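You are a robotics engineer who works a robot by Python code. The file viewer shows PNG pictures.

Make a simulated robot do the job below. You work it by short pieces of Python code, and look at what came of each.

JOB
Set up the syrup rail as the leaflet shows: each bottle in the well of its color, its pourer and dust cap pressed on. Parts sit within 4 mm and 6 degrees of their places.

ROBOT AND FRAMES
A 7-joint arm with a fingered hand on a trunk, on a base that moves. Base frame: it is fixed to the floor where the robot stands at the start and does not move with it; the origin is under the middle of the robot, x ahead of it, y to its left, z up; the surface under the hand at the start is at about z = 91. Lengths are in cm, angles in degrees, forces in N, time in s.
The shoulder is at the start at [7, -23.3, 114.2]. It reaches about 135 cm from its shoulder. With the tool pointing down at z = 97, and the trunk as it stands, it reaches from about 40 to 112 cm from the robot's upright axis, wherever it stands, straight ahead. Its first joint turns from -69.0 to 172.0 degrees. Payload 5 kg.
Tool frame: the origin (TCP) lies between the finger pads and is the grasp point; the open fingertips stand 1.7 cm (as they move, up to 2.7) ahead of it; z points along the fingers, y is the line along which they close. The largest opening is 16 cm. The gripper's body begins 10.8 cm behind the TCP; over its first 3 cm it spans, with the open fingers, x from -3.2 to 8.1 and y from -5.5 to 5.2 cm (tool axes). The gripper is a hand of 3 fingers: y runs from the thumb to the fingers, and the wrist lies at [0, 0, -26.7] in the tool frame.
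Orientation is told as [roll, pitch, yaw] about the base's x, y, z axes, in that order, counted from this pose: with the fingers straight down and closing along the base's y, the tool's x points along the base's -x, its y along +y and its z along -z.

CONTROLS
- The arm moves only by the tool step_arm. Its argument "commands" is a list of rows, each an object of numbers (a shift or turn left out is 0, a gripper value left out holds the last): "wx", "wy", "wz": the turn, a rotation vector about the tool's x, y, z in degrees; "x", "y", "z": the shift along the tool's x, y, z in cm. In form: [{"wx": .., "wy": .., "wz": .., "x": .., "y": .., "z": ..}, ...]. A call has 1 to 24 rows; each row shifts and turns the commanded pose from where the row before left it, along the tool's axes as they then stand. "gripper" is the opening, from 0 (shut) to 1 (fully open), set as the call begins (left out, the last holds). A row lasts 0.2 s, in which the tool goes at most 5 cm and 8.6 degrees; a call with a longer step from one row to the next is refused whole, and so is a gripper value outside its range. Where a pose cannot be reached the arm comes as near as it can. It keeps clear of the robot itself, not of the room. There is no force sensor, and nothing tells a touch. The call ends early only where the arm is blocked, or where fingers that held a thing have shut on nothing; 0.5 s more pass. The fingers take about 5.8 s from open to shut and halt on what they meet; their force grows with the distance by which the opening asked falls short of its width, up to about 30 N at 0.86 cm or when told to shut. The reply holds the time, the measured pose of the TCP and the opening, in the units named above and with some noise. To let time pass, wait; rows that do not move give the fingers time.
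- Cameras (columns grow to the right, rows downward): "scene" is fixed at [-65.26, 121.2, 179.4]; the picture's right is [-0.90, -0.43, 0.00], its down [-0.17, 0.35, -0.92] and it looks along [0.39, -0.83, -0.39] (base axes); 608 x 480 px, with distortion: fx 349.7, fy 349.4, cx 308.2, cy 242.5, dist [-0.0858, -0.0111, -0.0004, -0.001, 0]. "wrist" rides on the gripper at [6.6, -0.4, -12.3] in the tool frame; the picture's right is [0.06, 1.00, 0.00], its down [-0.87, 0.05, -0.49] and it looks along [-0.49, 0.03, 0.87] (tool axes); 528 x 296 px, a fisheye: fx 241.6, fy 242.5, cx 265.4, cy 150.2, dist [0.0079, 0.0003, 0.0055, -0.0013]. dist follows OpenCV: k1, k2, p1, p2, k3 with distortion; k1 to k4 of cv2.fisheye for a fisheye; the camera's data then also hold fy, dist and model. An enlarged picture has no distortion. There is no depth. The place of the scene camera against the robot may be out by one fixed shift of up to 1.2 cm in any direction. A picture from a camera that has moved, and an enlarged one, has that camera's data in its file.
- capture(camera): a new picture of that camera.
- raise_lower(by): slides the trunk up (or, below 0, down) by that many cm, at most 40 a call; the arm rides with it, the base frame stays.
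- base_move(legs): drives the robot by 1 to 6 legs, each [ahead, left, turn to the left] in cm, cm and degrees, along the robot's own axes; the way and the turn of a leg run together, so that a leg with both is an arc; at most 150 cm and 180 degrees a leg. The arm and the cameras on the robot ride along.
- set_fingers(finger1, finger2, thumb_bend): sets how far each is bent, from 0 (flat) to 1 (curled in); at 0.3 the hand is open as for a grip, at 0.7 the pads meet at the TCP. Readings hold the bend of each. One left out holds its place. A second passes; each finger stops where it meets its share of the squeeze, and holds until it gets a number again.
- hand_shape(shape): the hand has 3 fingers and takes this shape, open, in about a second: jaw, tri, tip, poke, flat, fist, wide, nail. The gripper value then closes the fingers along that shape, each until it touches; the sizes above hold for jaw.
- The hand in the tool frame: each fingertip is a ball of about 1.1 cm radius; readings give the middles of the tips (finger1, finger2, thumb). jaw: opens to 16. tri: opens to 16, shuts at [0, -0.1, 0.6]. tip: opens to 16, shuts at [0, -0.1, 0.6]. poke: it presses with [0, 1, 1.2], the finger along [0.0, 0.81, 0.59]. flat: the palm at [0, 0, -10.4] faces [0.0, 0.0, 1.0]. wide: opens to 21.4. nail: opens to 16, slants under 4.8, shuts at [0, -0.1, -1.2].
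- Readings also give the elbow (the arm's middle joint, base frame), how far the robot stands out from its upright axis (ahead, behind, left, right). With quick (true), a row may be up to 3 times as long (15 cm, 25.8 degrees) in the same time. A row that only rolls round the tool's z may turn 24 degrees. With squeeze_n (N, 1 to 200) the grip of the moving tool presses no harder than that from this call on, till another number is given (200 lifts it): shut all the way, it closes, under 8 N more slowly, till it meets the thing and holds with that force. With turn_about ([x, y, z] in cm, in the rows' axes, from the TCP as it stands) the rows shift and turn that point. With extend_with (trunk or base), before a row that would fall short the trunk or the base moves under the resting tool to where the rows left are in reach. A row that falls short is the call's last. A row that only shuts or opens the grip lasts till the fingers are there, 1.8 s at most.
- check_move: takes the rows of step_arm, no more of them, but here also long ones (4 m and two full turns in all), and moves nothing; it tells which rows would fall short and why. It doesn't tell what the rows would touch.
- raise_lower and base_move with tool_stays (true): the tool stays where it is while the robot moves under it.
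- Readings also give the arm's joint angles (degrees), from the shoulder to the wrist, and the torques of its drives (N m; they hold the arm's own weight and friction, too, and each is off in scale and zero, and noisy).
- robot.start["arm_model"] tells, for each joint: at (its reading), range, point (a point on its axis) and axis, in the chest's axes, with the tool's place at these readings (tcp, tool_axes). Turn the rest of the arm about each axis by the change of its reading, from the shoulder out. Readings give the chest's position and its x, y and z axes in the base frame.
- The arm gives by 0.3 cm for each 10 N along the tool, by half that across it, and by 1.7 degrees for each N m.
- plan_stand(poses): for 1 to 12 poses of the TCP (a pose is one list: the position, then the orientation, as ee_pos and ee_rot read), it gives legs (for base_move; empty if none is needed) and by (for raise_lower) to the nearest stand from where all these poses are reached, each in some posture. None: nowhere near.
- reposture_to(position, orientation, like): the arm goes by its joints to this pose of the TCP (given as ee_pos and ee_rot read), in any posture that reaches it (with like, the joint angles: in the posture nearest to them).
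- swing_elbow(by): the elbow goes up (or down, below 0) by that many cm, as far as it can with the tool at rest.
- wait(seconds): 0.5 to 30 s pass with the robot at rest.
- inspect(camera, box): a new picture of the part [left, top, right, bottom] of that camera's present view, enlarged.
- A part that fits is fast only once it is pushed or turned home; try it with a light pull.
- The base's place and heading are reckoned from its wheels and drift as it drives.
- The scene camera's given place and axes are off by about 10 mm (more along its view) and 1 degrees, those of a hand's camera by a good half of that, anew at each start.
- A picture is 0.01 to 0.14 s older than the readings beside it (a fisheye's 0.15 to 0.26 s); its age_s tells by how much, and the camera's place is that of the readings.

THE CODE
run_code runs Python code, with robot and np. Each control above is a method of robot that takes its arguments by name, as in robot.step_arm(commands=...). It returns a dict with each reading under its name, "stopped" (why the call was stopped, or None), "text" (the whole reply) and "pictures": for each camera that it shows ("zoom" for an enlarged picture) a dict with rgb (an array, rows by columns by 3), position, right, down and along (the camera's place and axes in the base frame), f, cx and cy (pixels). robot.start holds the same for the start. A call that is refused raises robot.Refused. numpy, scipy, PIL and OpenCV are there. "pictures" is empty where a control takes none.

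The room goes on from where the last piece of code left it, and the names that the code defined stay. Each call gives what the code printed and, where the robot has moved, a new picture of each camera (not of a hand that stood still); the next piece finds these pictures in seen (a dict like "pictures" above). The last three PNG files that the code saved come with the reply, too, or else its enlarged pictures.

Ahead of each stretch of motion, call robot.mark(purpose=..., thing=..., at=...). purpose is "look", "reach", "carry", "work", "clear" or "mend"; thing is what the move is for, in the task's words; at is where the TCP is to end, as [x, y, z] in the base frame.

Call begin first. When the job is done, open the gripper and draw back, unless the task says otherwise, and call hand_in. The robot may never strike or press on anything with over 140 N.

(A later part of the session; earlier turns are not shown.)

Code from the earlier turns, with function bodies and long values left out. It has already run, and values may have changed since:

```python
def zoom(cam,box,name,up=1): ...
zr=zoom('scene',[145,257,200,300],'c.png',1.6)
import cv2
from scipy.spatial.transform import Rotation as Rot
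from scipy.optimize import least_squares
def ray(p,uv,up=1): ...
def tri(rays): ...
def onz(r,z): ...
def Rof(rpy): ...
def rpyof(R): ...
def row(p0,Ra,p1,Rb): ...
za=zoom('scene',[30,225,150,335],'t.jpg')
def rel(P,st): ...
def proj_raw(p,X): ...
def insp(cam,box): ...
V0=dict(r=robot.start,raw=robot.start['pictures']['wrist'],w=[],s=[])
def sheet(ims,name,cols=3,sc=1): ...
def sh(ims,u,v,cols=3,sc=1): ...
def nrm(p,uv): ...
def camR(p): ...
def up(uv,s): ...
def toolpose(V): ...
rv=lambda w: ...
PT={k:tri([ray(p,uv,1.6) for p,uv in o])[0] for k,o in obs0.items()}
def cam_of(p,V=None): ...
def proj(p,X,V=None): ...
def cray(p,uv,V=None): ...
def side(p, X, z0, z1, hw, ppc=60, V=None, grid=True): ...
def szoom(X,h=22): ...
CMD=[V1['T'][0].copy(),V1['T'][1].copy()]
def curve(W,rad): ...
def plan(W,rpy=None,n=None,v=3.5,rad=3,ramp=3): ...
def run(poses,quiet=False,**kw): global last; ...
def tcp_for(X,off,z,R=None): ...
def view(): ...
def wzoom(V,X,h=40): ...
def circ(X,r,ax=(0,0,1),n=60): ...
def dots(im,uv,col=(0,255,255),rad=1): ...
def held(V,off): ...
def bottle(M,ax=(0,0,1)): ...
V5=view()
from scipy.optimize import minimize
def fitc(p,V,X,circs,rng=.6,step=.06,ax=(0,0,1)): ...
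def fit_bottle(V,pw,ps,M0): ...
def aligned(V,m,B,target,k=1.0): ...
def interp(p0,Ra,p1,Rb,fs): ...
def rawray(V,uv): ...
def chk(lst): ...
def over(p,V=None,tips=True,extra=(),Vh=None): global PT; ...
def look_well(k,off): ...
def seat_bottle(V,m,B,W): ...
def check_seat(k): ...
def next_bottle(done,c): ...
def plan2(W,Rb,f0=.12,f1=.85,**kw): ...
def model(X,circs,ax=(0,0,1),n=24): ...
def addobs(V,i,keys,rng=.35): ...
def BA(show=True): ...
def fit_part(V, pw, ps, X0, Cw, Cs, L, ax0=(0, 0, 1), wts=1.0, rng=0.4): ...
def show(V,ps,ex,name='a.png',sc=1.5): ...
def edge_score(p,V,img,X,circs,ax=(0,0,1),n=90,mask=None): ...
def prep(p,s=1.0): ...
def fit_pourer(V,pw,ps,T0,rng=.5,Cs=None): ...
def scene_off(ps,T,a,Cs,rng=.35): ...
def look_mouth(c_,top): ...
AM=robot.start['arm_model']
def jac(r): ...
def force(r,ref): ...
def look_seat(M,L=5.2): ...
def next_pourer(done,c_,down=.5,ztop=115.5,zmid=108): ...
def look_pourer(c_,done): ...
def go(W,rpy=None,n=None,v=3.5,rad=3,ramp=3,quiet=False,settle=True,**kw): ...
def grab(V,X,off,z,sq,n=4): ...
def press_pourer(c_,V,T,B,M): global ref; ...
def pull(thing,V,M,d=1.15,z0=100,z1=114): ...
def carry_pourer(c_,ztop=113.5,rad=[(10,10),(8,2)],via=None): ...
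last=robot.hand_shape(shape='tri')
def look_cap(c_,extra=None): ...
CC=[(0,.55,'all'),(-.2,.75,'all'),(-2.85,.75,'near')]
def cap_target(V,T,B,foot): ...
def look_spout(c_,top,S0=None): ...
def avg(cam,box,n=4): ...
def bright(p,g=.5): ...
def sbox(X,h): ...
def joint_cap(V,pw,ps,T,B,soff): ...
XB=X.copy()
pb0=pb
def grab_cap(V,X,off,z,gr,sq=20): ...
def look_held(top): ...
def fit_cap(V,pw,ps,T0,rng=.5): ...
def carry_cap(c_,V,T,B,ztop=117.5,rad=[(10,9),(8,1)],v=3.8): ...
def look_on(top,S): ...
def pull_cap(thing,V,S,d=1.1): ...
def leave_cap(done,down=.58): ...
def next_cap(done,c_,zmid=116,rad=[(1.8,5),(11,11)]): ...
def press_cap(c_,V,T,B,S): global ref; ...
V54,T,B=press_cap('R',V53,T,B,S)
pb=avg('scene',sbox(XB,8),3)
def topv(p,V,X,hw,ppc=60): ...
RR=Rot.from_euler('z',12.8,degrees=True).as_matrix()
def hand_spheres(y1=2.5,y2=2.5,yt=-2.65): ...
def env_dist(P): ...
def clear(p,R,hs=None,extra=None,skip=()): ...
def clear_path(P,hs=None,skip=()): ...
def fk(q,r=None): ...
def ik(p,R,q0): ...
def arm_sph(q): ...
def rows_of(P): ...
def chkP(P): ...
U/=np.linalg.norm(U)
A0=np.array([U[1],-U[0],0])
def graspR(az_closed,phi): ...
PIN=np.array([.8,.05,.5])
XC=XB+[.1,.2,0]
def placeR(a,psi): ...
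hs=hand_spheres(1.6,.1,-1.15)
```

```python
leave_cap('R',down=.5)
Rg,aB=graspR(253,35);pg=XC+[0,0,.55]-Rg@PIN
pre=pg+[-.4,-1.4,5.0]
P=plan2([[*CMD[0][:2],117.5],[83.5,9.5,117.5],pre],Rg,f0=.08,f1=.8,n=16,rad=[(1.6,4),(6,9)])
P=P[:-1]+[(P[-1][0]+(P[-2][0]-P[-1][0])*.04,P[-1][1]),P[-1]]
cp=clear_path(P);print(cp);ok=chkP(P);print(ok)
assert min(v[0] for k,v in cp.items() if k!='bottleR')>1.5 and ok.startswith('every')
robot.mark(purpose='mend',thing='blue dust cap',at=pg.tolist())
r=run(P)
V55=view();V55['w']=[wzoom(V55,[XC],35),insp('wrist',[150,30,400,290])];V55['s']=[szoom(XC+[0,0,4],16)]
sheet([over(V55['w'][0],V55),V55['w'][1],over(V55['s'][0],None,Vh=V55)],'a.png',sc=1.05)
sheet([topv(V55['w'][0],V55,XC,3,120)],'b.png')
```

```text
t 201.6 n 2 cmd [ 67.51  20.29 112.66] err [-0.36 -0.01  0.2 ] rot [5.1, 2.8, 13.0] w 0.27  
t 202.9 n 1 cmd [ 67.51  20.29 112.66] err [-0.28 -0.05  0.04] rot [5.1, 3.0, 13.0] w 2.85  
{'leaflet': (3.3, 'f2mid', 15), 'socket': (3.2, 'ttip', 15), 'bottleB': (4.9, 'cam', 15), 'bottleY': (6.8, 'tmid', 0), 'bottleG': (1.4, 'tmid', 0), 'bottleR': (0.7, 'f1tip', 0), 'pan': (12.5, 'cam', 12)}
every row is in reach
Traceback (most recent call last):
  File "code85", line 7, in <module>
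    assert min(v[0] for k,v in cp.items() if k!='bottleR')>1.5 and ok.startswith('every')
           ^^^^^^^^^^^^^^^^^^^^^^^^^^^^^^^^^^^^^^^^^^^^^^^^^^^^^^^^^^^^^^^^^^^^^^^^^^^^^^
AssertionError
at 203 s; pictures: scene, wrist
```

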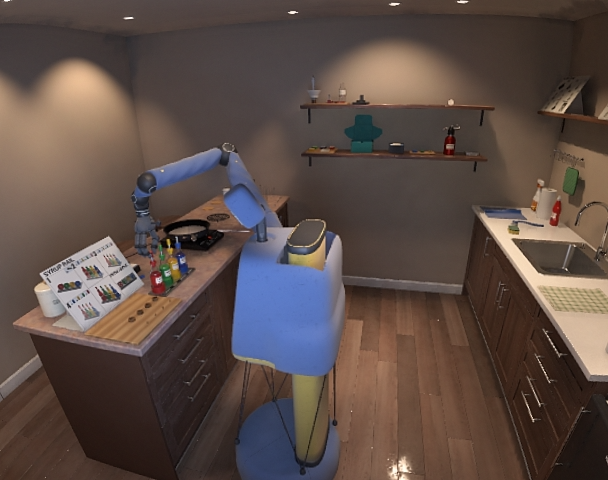

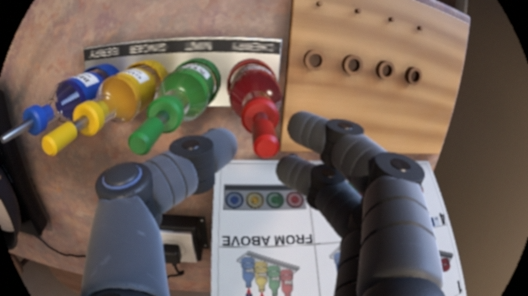

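```python
robot.mark(purpose='mend',thing='blue dust cap',at=pg.tolist())
r=run(P)
V55=view();V55['w']=[wzoom(V55,[XC],35),insp('wrist',[150,30,400,290])];V55['s']=[szoom(XC+[0,0,4],16)]
sheet([over(V55['w'][0],V55),V55['w'][1],over(V55['s'][0],None,Vh=V55)],'a.png',sc=1.05)
sheet([topv(V55['w'][0],V55,XC,3,120)],'b.png')
```

```text
t 206.4 n 17 cmd [87.36 11.93 98.11] err [ 0.05 -0.13  0.19] rot [16.5, -31.4, 42.4] w 2.88  
   tips [[1.48, 2.51, 0.72], [-1.46, 2.49, 0.56], [-0.01, -2.53, 0.39]] 
   q [125.7, 52.4, -124.5, 105.0, -42.5, 21.7, 26.7] 
   tq [44.66, -15.39, 20.26, -8.89, 2.07, 0.66, -0.22] trunk [-53.2, 40.8]
at 206 s; pictures: scene, wrist, a.png, b.png
```

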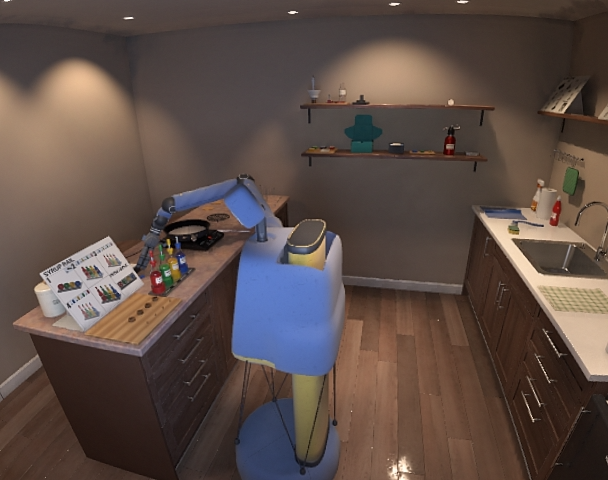

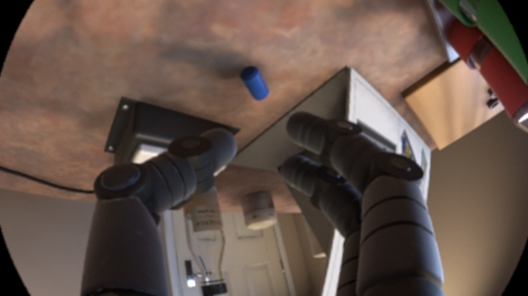

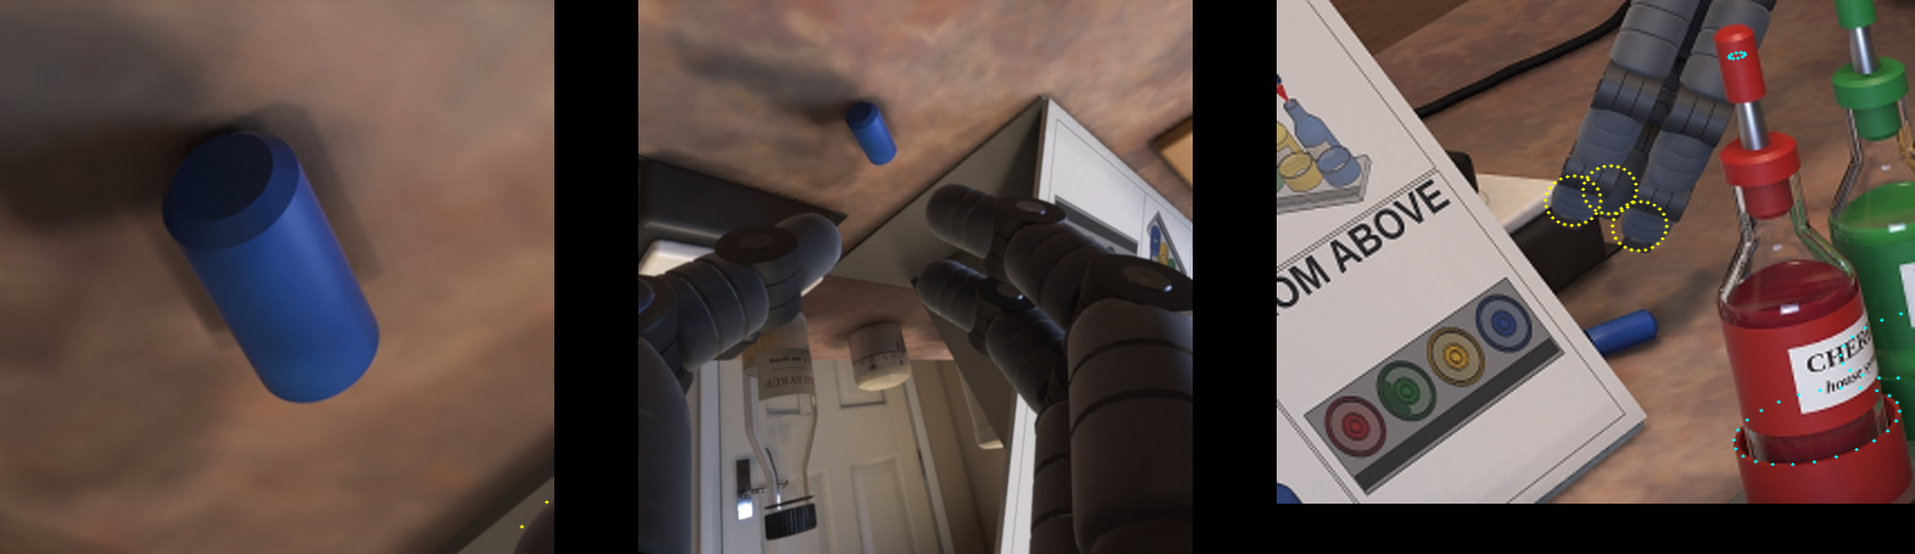

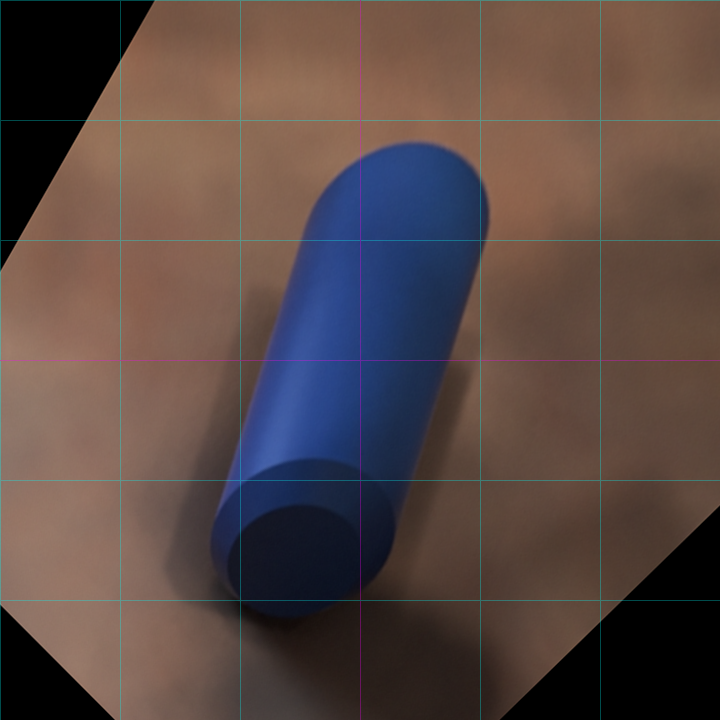

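```python
def circ(X,r,ax=(0,0,1),n=60):
    ax=np.array(ax,float);ax=ax/np.linalg.norm(ax);a=np.cross(ax,[0,1,.01] if abs(ax[1])<.8 else [0,0,1.]);a/=np.linalg.norm(a);b=np.cross(ax,a)
    t=np.linspace(0,2*np.pi,n,endpoint=False);return np.array(X)+r*(np.outer(np.cos(t),a)+np.outer(np.sin(t),b))
def fit_cap3(V,pw,T0,a0,rng=.5,arng=.6,verbose=True):
    pw=bright(pw,.5);c,_=cam_of(pw,V);a0=np.array(a0,float)/np.linalg.norm(a0);d=(T0-c)/np.linalg.norm(T0-c)
    e1=np.cross(d,a0);e1/=np.linalg.norm(e1);e2=np.cross(d,e1);b2=np.cross(a0,e1)
    iw=prep(pw,1.8);G=np.arange(-rng,rng+.001,.025)
    _,u,v=max((edge_score(pw,V,iw,T0+e1*u+e2*v,CC[:1],a0,40),u,v) for u in G for v in G);T=T0+e1*u+e2*v
    G=np.arange(-arng,arng+.001,.04);C3=CC+CC[2:]
    cand=sorted(((edge_score(pw,V,iw,T,C3,a0*2.85+e1*u+b2*v,50),u,v) for u in G for v in G),reverse=True);st=[]
    for s_,u,v in cand:
        if all(np.hypot(u-x,v-y)>.1 for x,y in st): st.append((u,v))
        if len(st)==4: break
    d=(T-c)/np.linalg.norm(T-c);iw=prep(pw,1.3);un=lambda x:(T+e1*x[0]+e2*x[1]+d*x[2],a0*2.85+e1*x[3]+b2*x[4]);best=None
    def f(x): t_,a=un(x);return -edge_score(pw,V,iw,t_,C3,a)
    for u,v in st:
        x0=np.array([0,0,0,u,v]);s=minimize(f,x0,method='Nelder-Mead',options=dict(initial_simplex=np.r_[[x0],x0+np.diag([.015,.015,.15,.03,.03])],xatol=.002,fatol=.02))
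        if best is None or s.fun<best.fun: best=s
    T,a=un(best.x);a/=np.linalg.norm(a);B=T-2.85*a;t,R=toolpose(V)
    if verbose: print('top',T,'foot',B,'az',round(np.degrees(np.arctan2(a[1],a[0]))%360,1),'el',round(np.degrees(np.arcsin(a[2])),1),'| tool top',R.T@(T-t),'foot',R.T@(B-t),'score',round(best.fun))
    return T,B
a0=np.array([np.cos(np.radians(253)),np.sin(np.radians(253)),0])
T,B=fit_cap3(V55,V55['w'][0],XC+[-.55,-1.65,0],a0)
print('scene off',scene_off(pb,T,a0,[(0,.55,'far'),(-.2,.75,'far')],.6))
show(V55,[bright(V55['w'][0],.45),pb],model(T,CC,T-B))
print('leaflet corner',tri([rawray(V55,(348,66)),cray(za,(559,247))]),'socket corner',onz(rawray(V55,(240,130)),91.1),onz(rawray(V55,(122,96)),91.1))
```

```text
top [86.92 11.8  91.37] foot [87.75 14.52 91.39] az 253.1 el -0.4 | tool top [ 3.84 -1.23  5.55] foot [ 1.74 -0.2   7.17] score -566
scene off [0.4  0.28]
leaflet corner (array([80.44, 17.76, 91.09]), [np.float64(0.05720920233063099), np.float64(0.057209202330664)]) socket corner [92.71 17.64 91.1 ] [95.18  5.77 91.1 ]
at 206 s; pictures: a.png
```

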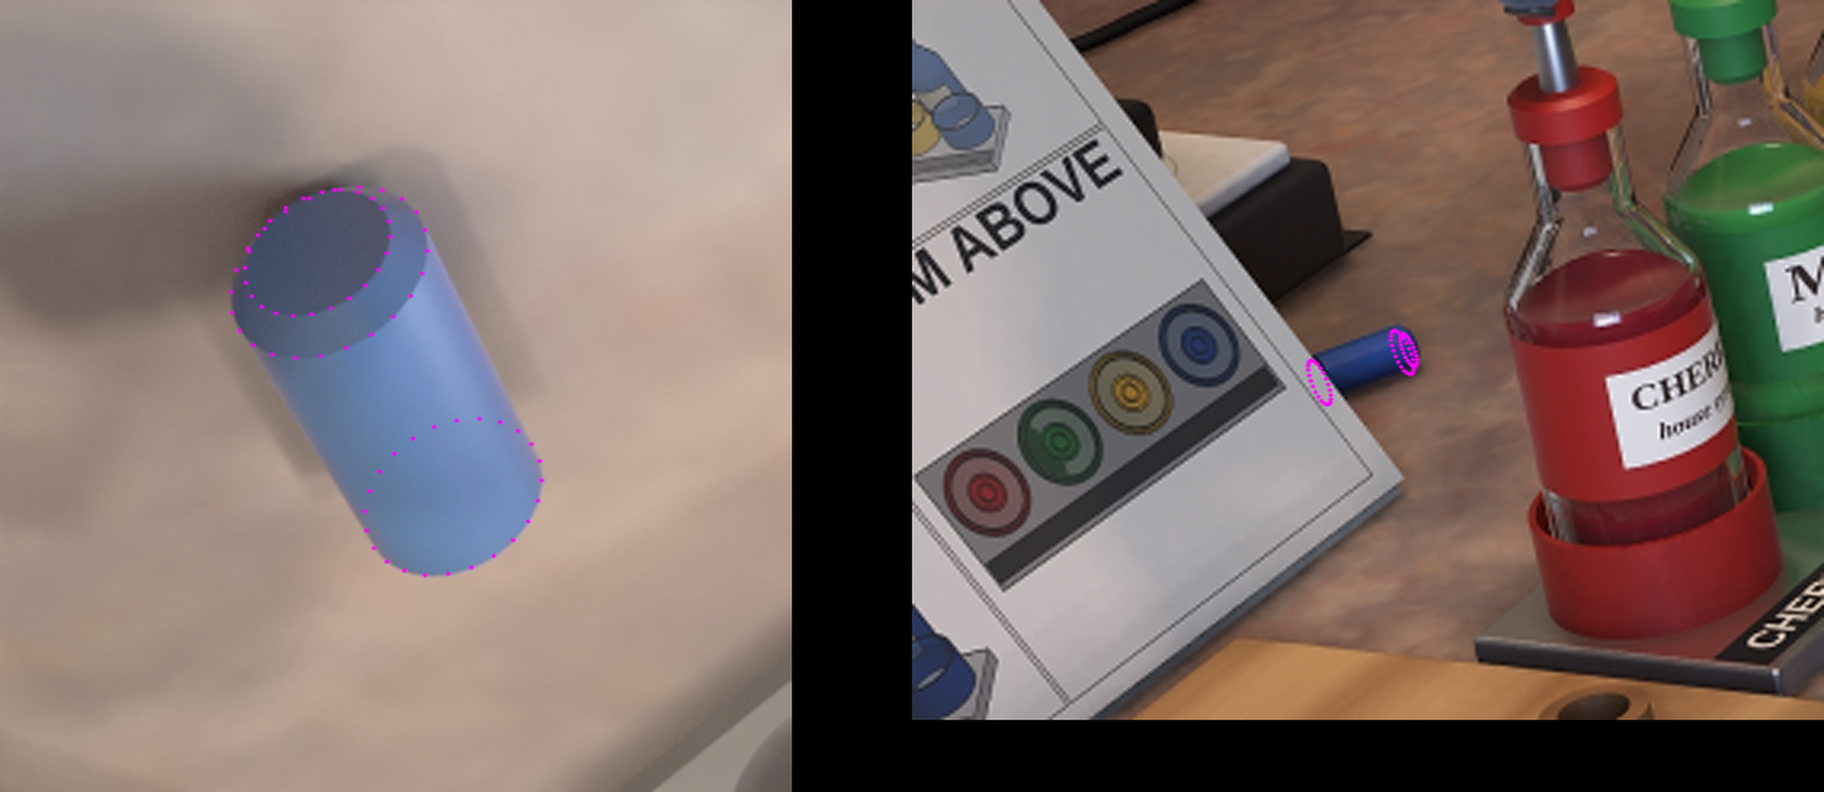

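```python
t,R=toolpose(V55);Cm=T+(B-T)*.47+[-.03,-.1,.15]
err=t-CMD[0]
q=Cm+[0,0,1.7]-R@PIN-err;P=plan([q],None,n=4,ramp=2);print(clear_path(P),clear(q-[0,0,1.2],Rg,None,arm_sph(ik(q-[0,0,1.2],Rg,np.array(last['joint angles']))[0])))
r=go([q],n=4,ramp=2);ref=last
def look_lying(T,B):
    V=view();V['w']=[wzoom(V,[T,B,held(V,PIN)],36)];V['s']=[avg('scene',sbox((T+B)/2+[0,0,1.5],9),2)]
    T,B=fit_cap3(V,V['w'][0],T,T-B);t,R=toolpose(V);a=(T-B)/2.85;C=(T+B)/2;up_=np.cross(np.cross(a,[0,0,1]),a);up_/=np.linalg.norm(up_);h=np.cross(a,up_)
    for nm,f in zip(('f1','f2','thumb'),last['fingertips']):
        d=t+R@f-C;print(nm,'along,side,up',np.array([d@a,d@h,d@up_]),'z',round((t+R@f)[2],2))
    sheet([over(bright(V['w'][0],.6),V,extra=model(T,CC,T-B)),over(bright(V['s'][0],.7),None,Vh=V,extra=model(T,CC,T-B))],'a.png',sc=1.5)
    return V,T,B
V56,T,B=look_lying(T+[-.03,-.1,.15],B+[-.03,-.1,.15])
```

```text
{'leaflet': (1.9, 'f2mid', 3), 'socket': (1.5, 'tmid', 3), 'bottleB': (4.8, 'cam', 0), 'bottleY': (7.1, 'cam', 3), 'bottleG': (9.0, 'f1mid', 0), 'bottleR': (12.4, 'f1mid', 3), 'pan': (13.1, 'cam', 0)} {'leaflet': (2.1, 'f2mid'), 'socket': (1.3, 'tmid'), 'bottleB': (5.2, 'cam'), 'bottleY': (7.1, 'cam'), 'bottleG': (9.0, 'f1mid'), 'bottleR': (12.1, 'f1mid'), 'pan': (10.4, 'arm')}
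t 207.9 n 5 cmd [87.65 13.34 93.95] err [-0.05 -0.12  0.17] rot [16.6, -31.2, 42.4] w 2.88  
   tips [[1.48, 2.51, 0.72], [-1.46, 2.49, 0.56], [-0.01, -2.53, 0.39]] 
   q [122.1, 51.3, -124.9, 105.1, -39.8, 18.7, 26.7] 
   tq [46.91, -13.73, 19.87, -9.1, 2.12, 0.63, 0.07] trunk [-53.2, 40.8]
top [86.77 11.76 91.61] foot [87.6  14.49 91.62] az 253.2 el -0.3 | tool top [ 2.53 -0.81  1.05] foot [0.43 0.23 2.67] score -519
f1 along,side,up [-0.37  2.53  1.62] z 93.23
f2 along,side,up [-2.44  1.22  3.25] z 94.88
thumb along,side,up [ 0.55 -2.65  1.43] z 93.04
at 208 s; pictures: scene, wrist, a.png
```

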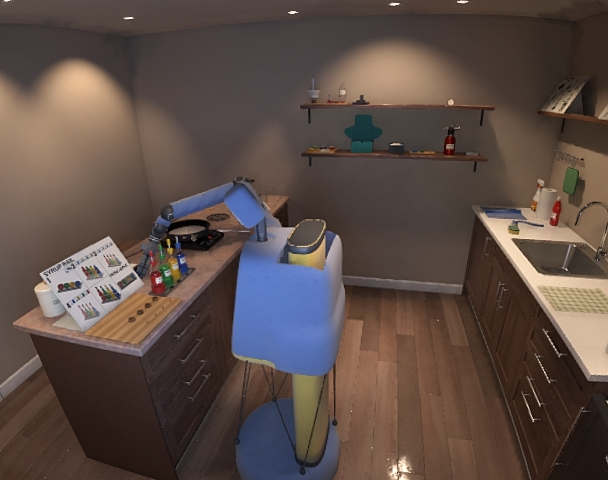

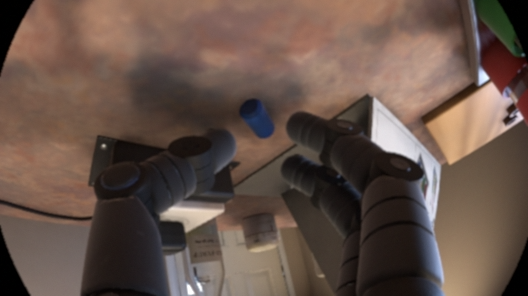

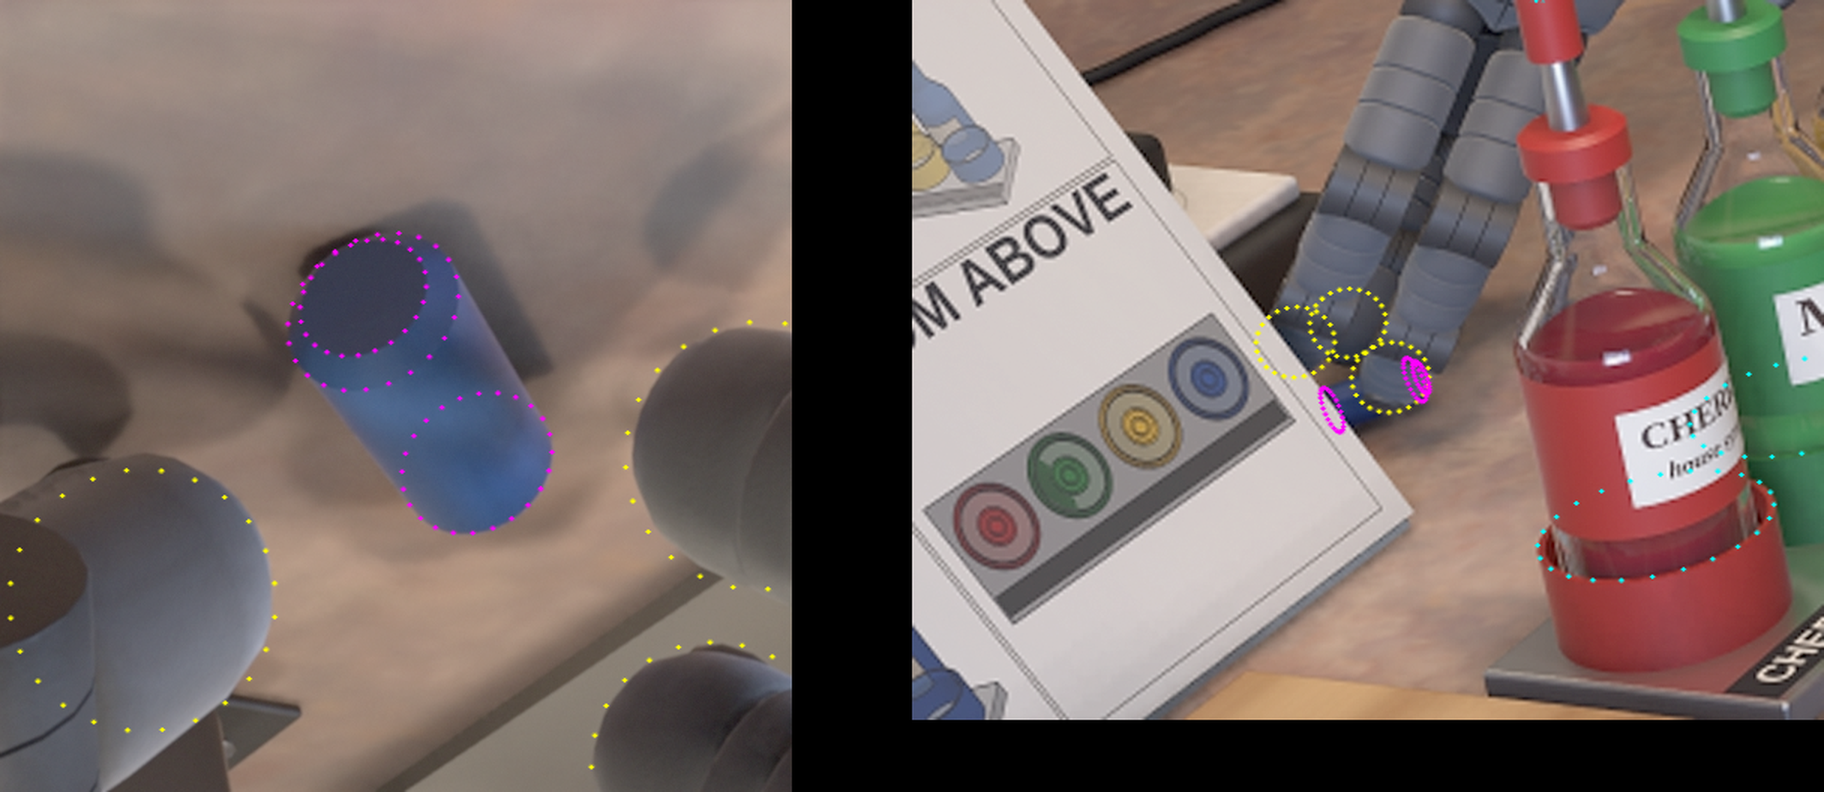

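```python
import inspect as _i
print(A0,U,PIN,aB)
V57,T,B=look_lying(T,B)
from PIL import Image
Image.fromarray(robot.capture(camera='scene')['pictures']['scene']['rgb']).resize((1216,960)).save('s.png')
Image.fromarray(V57['raw']['rgb']).resize((1056,592)).save('w.png')
```

```text
[ 0.9  -0.44  0.  ] [0.44 0.9  0.  ] [0.8  0.05 0.5 ] [ 0.74 -0.36 -0.57]
top [86.79 11.77 91.59] foot [87.61 14.5  91.6 ] az 253.2 el -0.4 | tool top [ 2.52 -0.82  1.08] foot [0.42 0.22 2.69] score -514
f1 along,side,up [-0.35  2.54  1.64] z 93.23
f2 along,side,up [-2.43  1.23  3.27] z 94.88
thumb along,side,up [ 0.57 -2.64  1.45] z 93.04
at 208 s; pictures: a.png, s.png, w.png
```

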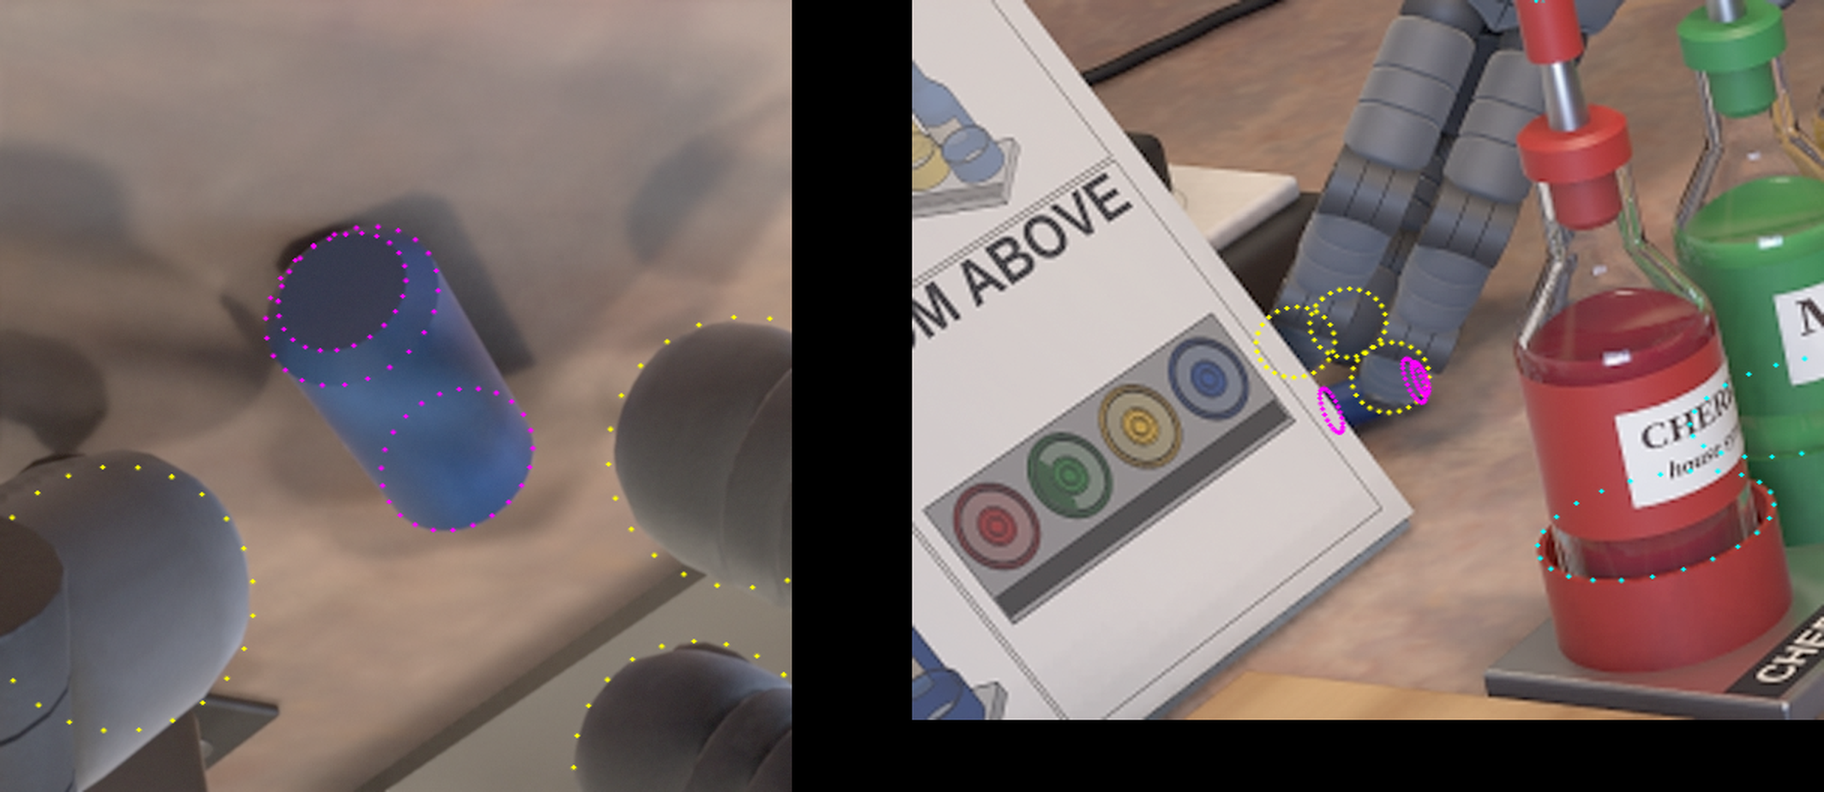

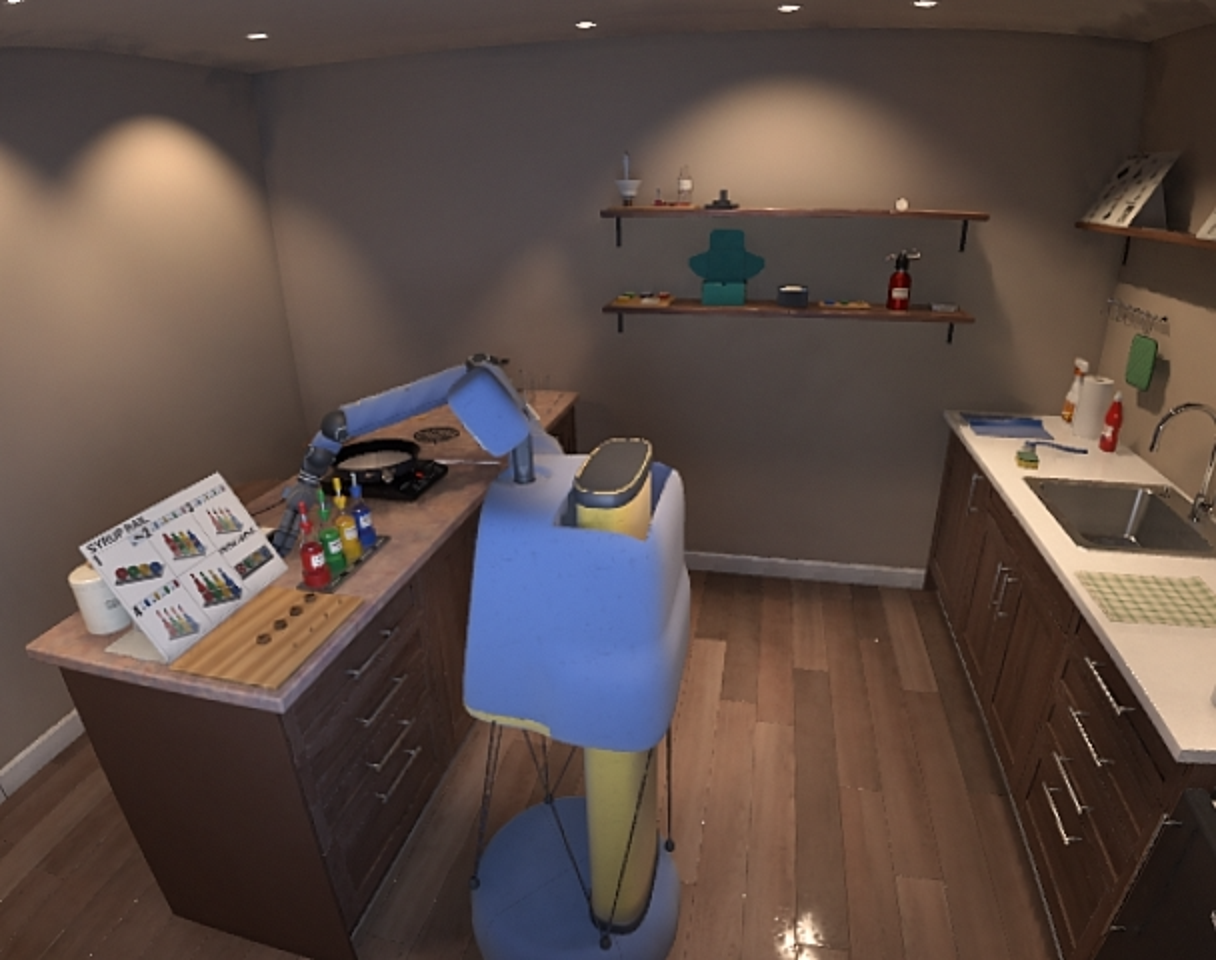

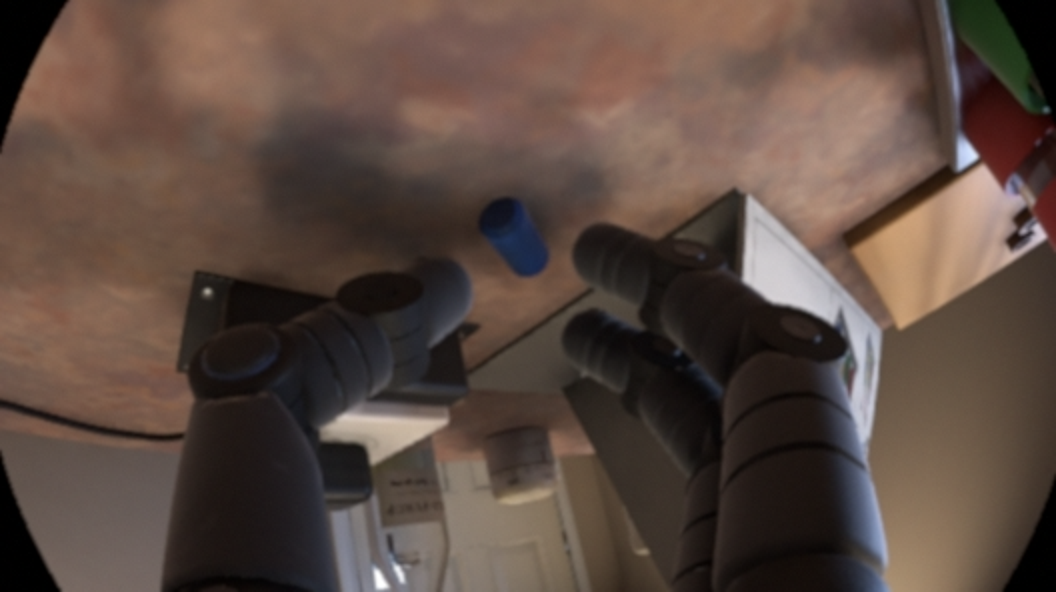

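```python
ref=last
g=CMD[0]+np.array([0.03,0.03,-0.95])
robot.mark(purpose='mend',thing='blue dust cap',at=g.tolist())
r=run(interp(CMD[0],CMD[1],g,CMD[1],(.4,.75,.95,1)));force(r,ref)
V58,T,B=look_lying(T,B)
```

```text
t 208.9 n 4 cmd [87.68 13.37 93.  ] err [-0.03 -0.06  0.47] rot [16.4, -31.4, 42.6] w 2.88  
   tips [[1.48, 2.51, 0.72], [-1.46, 2.49, 0.56], [0.05, -2.4, 0.45]] 
   q [121.5, 51.3, -124.9, 105.1, -39.5, 18.1, 26.4] 
   tq [41.17, -13.05, 16.28, -6.65, 1.02, 0.86, 0.09] trunk [-53.2, 40.8]
   force on the tool [ 0.83 -0.69  6.49]
top [86.88 11.79 91.62] foot [87.7  14.52 91.63] az 253.2 el -0.3 | tool top [ 2.32 -0.69  0.5 ] foot [0.22 0.34 2.13] score -481
f1 along,side,up [-0.48  2.52  1.02] z 92.65
f2 along,side,up [-2.55  1.22  2.67] z 94.31
thumb along,side,up [ 0.4  -2.52  0.81] z 92.44
at 209 s; pictures: scene, wrist, a.png
```

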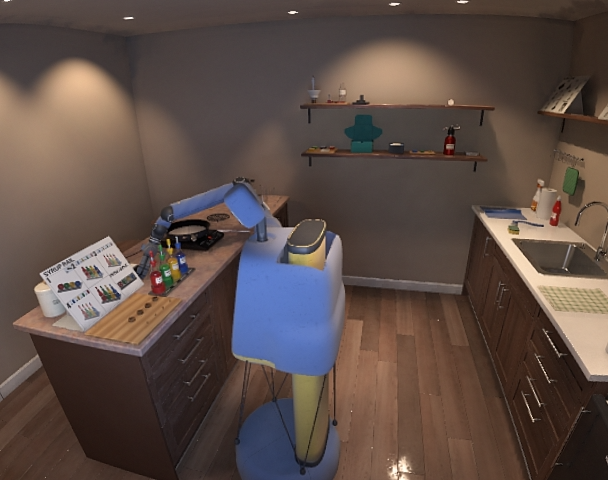

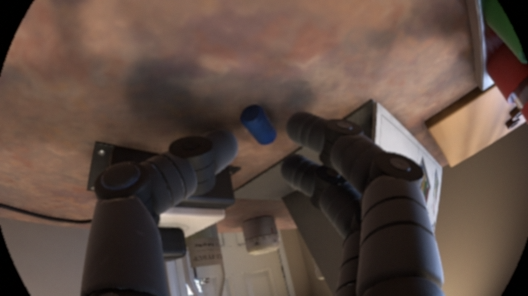

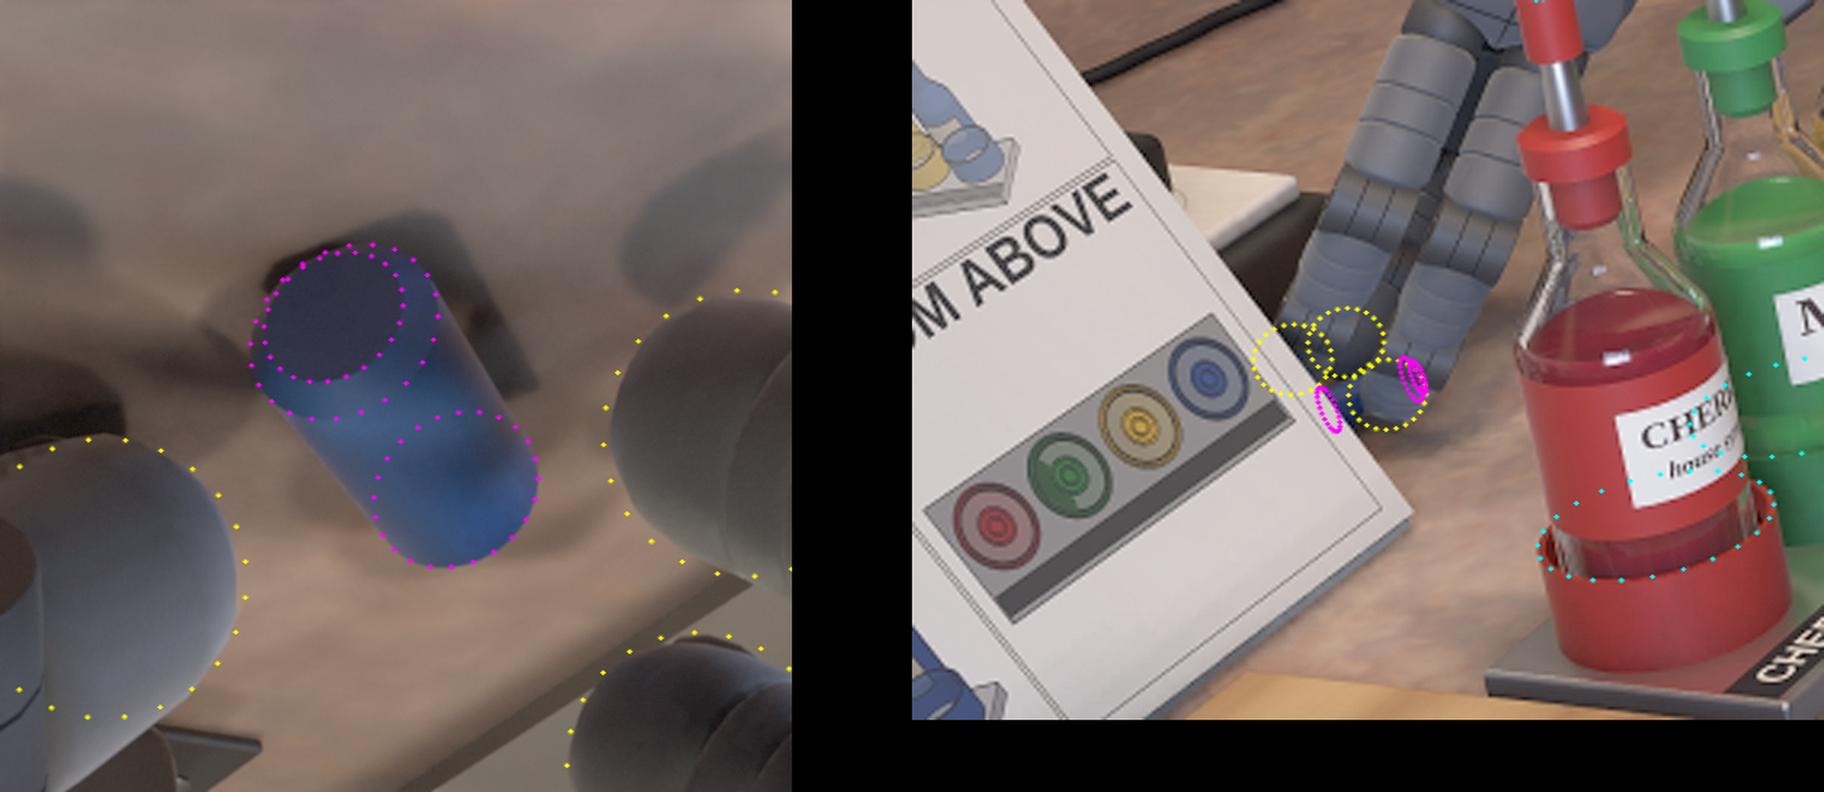

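```python
g=CMD[0]+np.array([0,0,.08])
r=run([(g,CMD[1])]+[(g,CMD[1])]*3,gripper=0,squeeze_n=8);force(r,ref);print(r['bend'])
V59,T,B=look_lying(T,B)
r2=robot.capture(camera='wrist');print(r2['time'],r2['grip_width'],r2['fingertips'])
```

```text
t 211.1 n 4 cmd [87.68 13.37 93.08] err [-0.1  -0.09  0.29] rot [16.8, -31.2, 42.5] w 0.1  
   tips [[1.53, 1.3, 0.73], [-1.5, 0.6, 0.53], [0.03, -1.14, 0.39]] 
   q [121.4, 51.3, -124.8, 105.0, -39.4, 18.4, 26.5] 
   tq [43.9, -13.56, 18.38, -7.7, 1.29, 0.64, -0.16] trunk [-53.2, 40.8]
   force on the tool [0.43 0.15 3.21]
[0.68, 0.72, 0.7]
top [86.81 11.77 91.73] foot [87.47 14.54 91.73] az 256.7 el -0.1 | tool top [ 2.19 -0.71  0.34] foot [0.18 0.47 1.97] score -387
f1 along,side,up [-0.1   1.43  0.52] z 92.25
f2 along,side,up [-1.84 -0.64  2.08] z 93.81
thumb along,side,up [ 0.04 -1.42  0.97] z 92.7
Traceback (most recent call last):
  File "code92", line 4, in <module>
    r2=robot.capture(camera='wrist');print(r2['time'],r2['grip_width'],r2['fingertips'])
                                           ~~^^^^^^^^
KeyError: 'time'
at 211 s; pictures: scene, wrist, a.png
```

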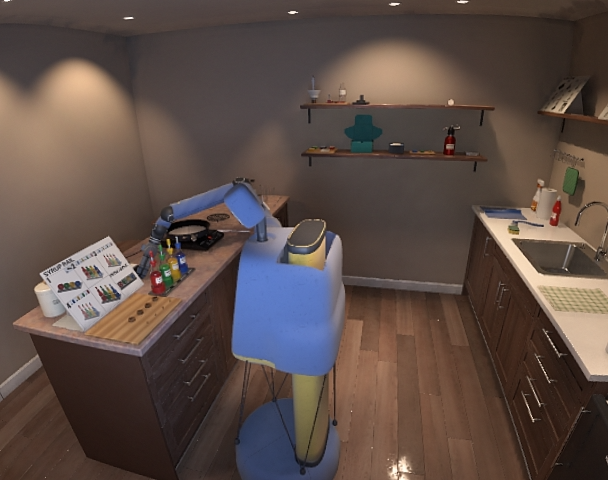

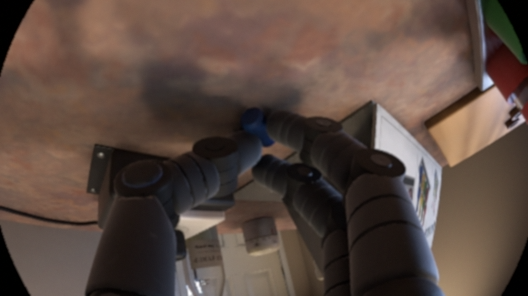

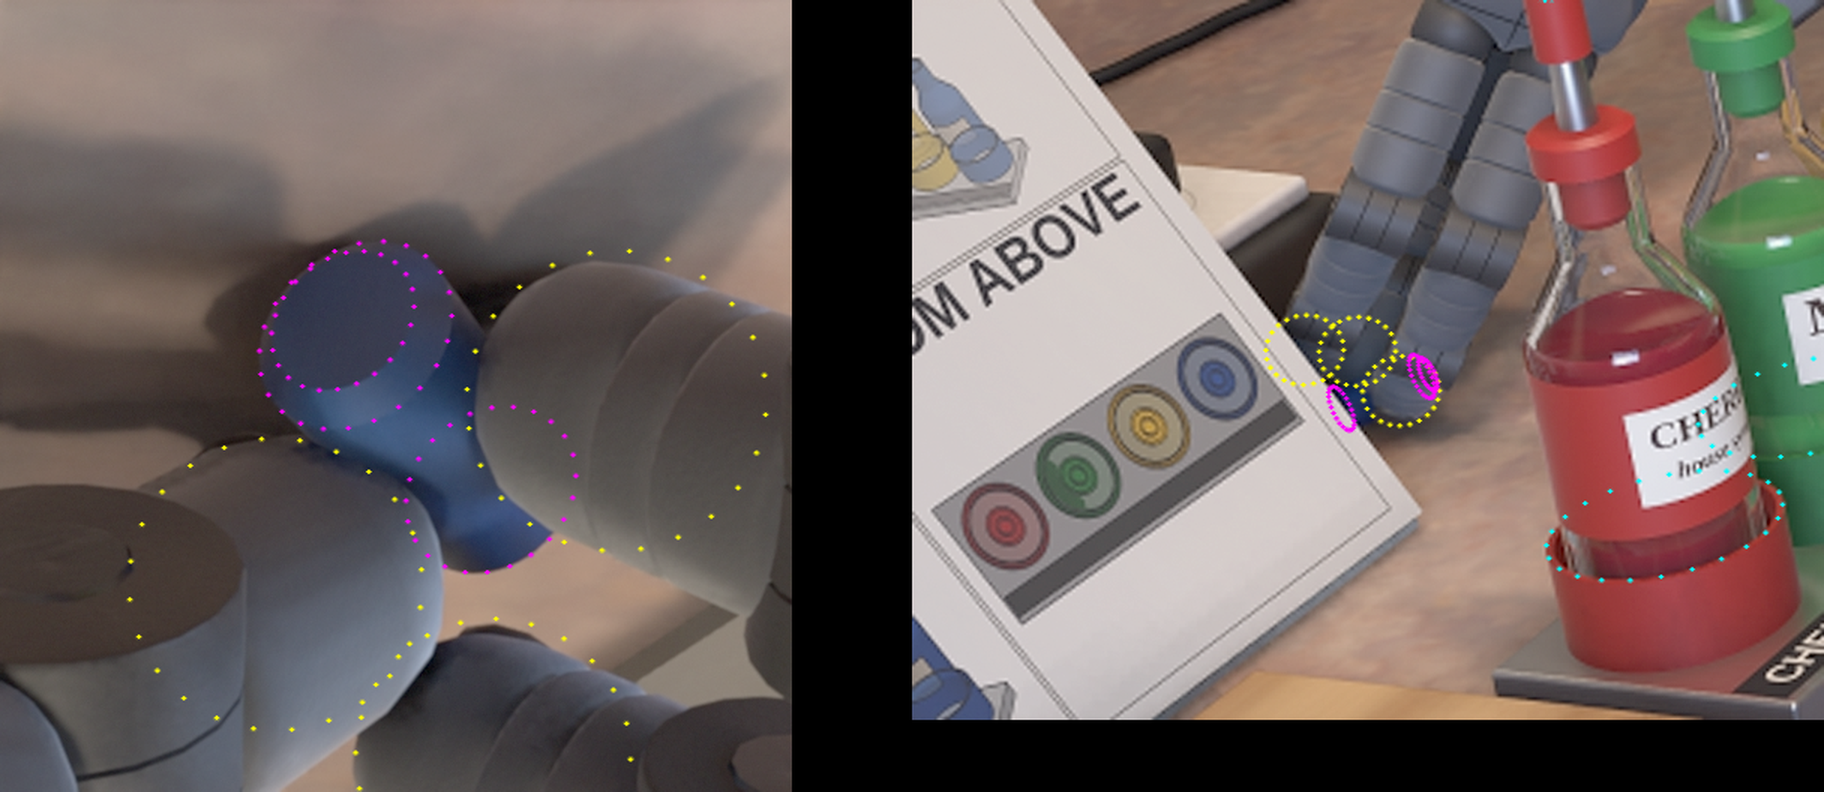

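```python
pg=CMD[0].copy()
g=CMD[0]+np.array([0,0,.7])
r=run(interp(CMD[0],CMD[1],g,CMD[1],(.35,.75,.97,1)));force(r,ref);print(r['bend'])
t,R=toolpose(V59);Tt,Bt=R.T@(T-t),R.T@(B-t)
V=view();V60,T,B=look_lying(held(V,Tt),held(V,Bt))
```

```text
t 212.2 n 4 cmd [87.68 13.37 93.78] err [-0.09 -0.02  0.16] rot [16.6, -31.4, 42.4] w 0.01  
   tips [[1.53, 0.76, 0.43], [-1.42, 0.67, 0.52], [0.02, -0.75, 0.24]] 
   q [121.8, 51.4, -124.6, 105.2, -39.9, 18.5, 26.6] 
   tq [46.09, -13.7, 18.96, -8.69, 1.96, 0.81, 0.0] trunk [-53.2, 40.8]
   force on the tool [ 0.53 -0.12  1.1 ]
[0.71, 0.71, 0.71]
top [87.37 11.78 91.58] foot [87.75 14.61 91.56] az 262.2 el 0.4 | tool top [ 2.19 -1.27  1.  ] foot [0.33 0.14 2.63] score -339
f1 along,side,up [0.31 1.38 1.32] z 92.89
f2 along,side,up [-1.62 -0.31  2.77] z 94.33
thumb along,side,up [ 0.18 -0.68  1.89] z 93.46
at 212 s; pictures: scene, wrist, a.png
```

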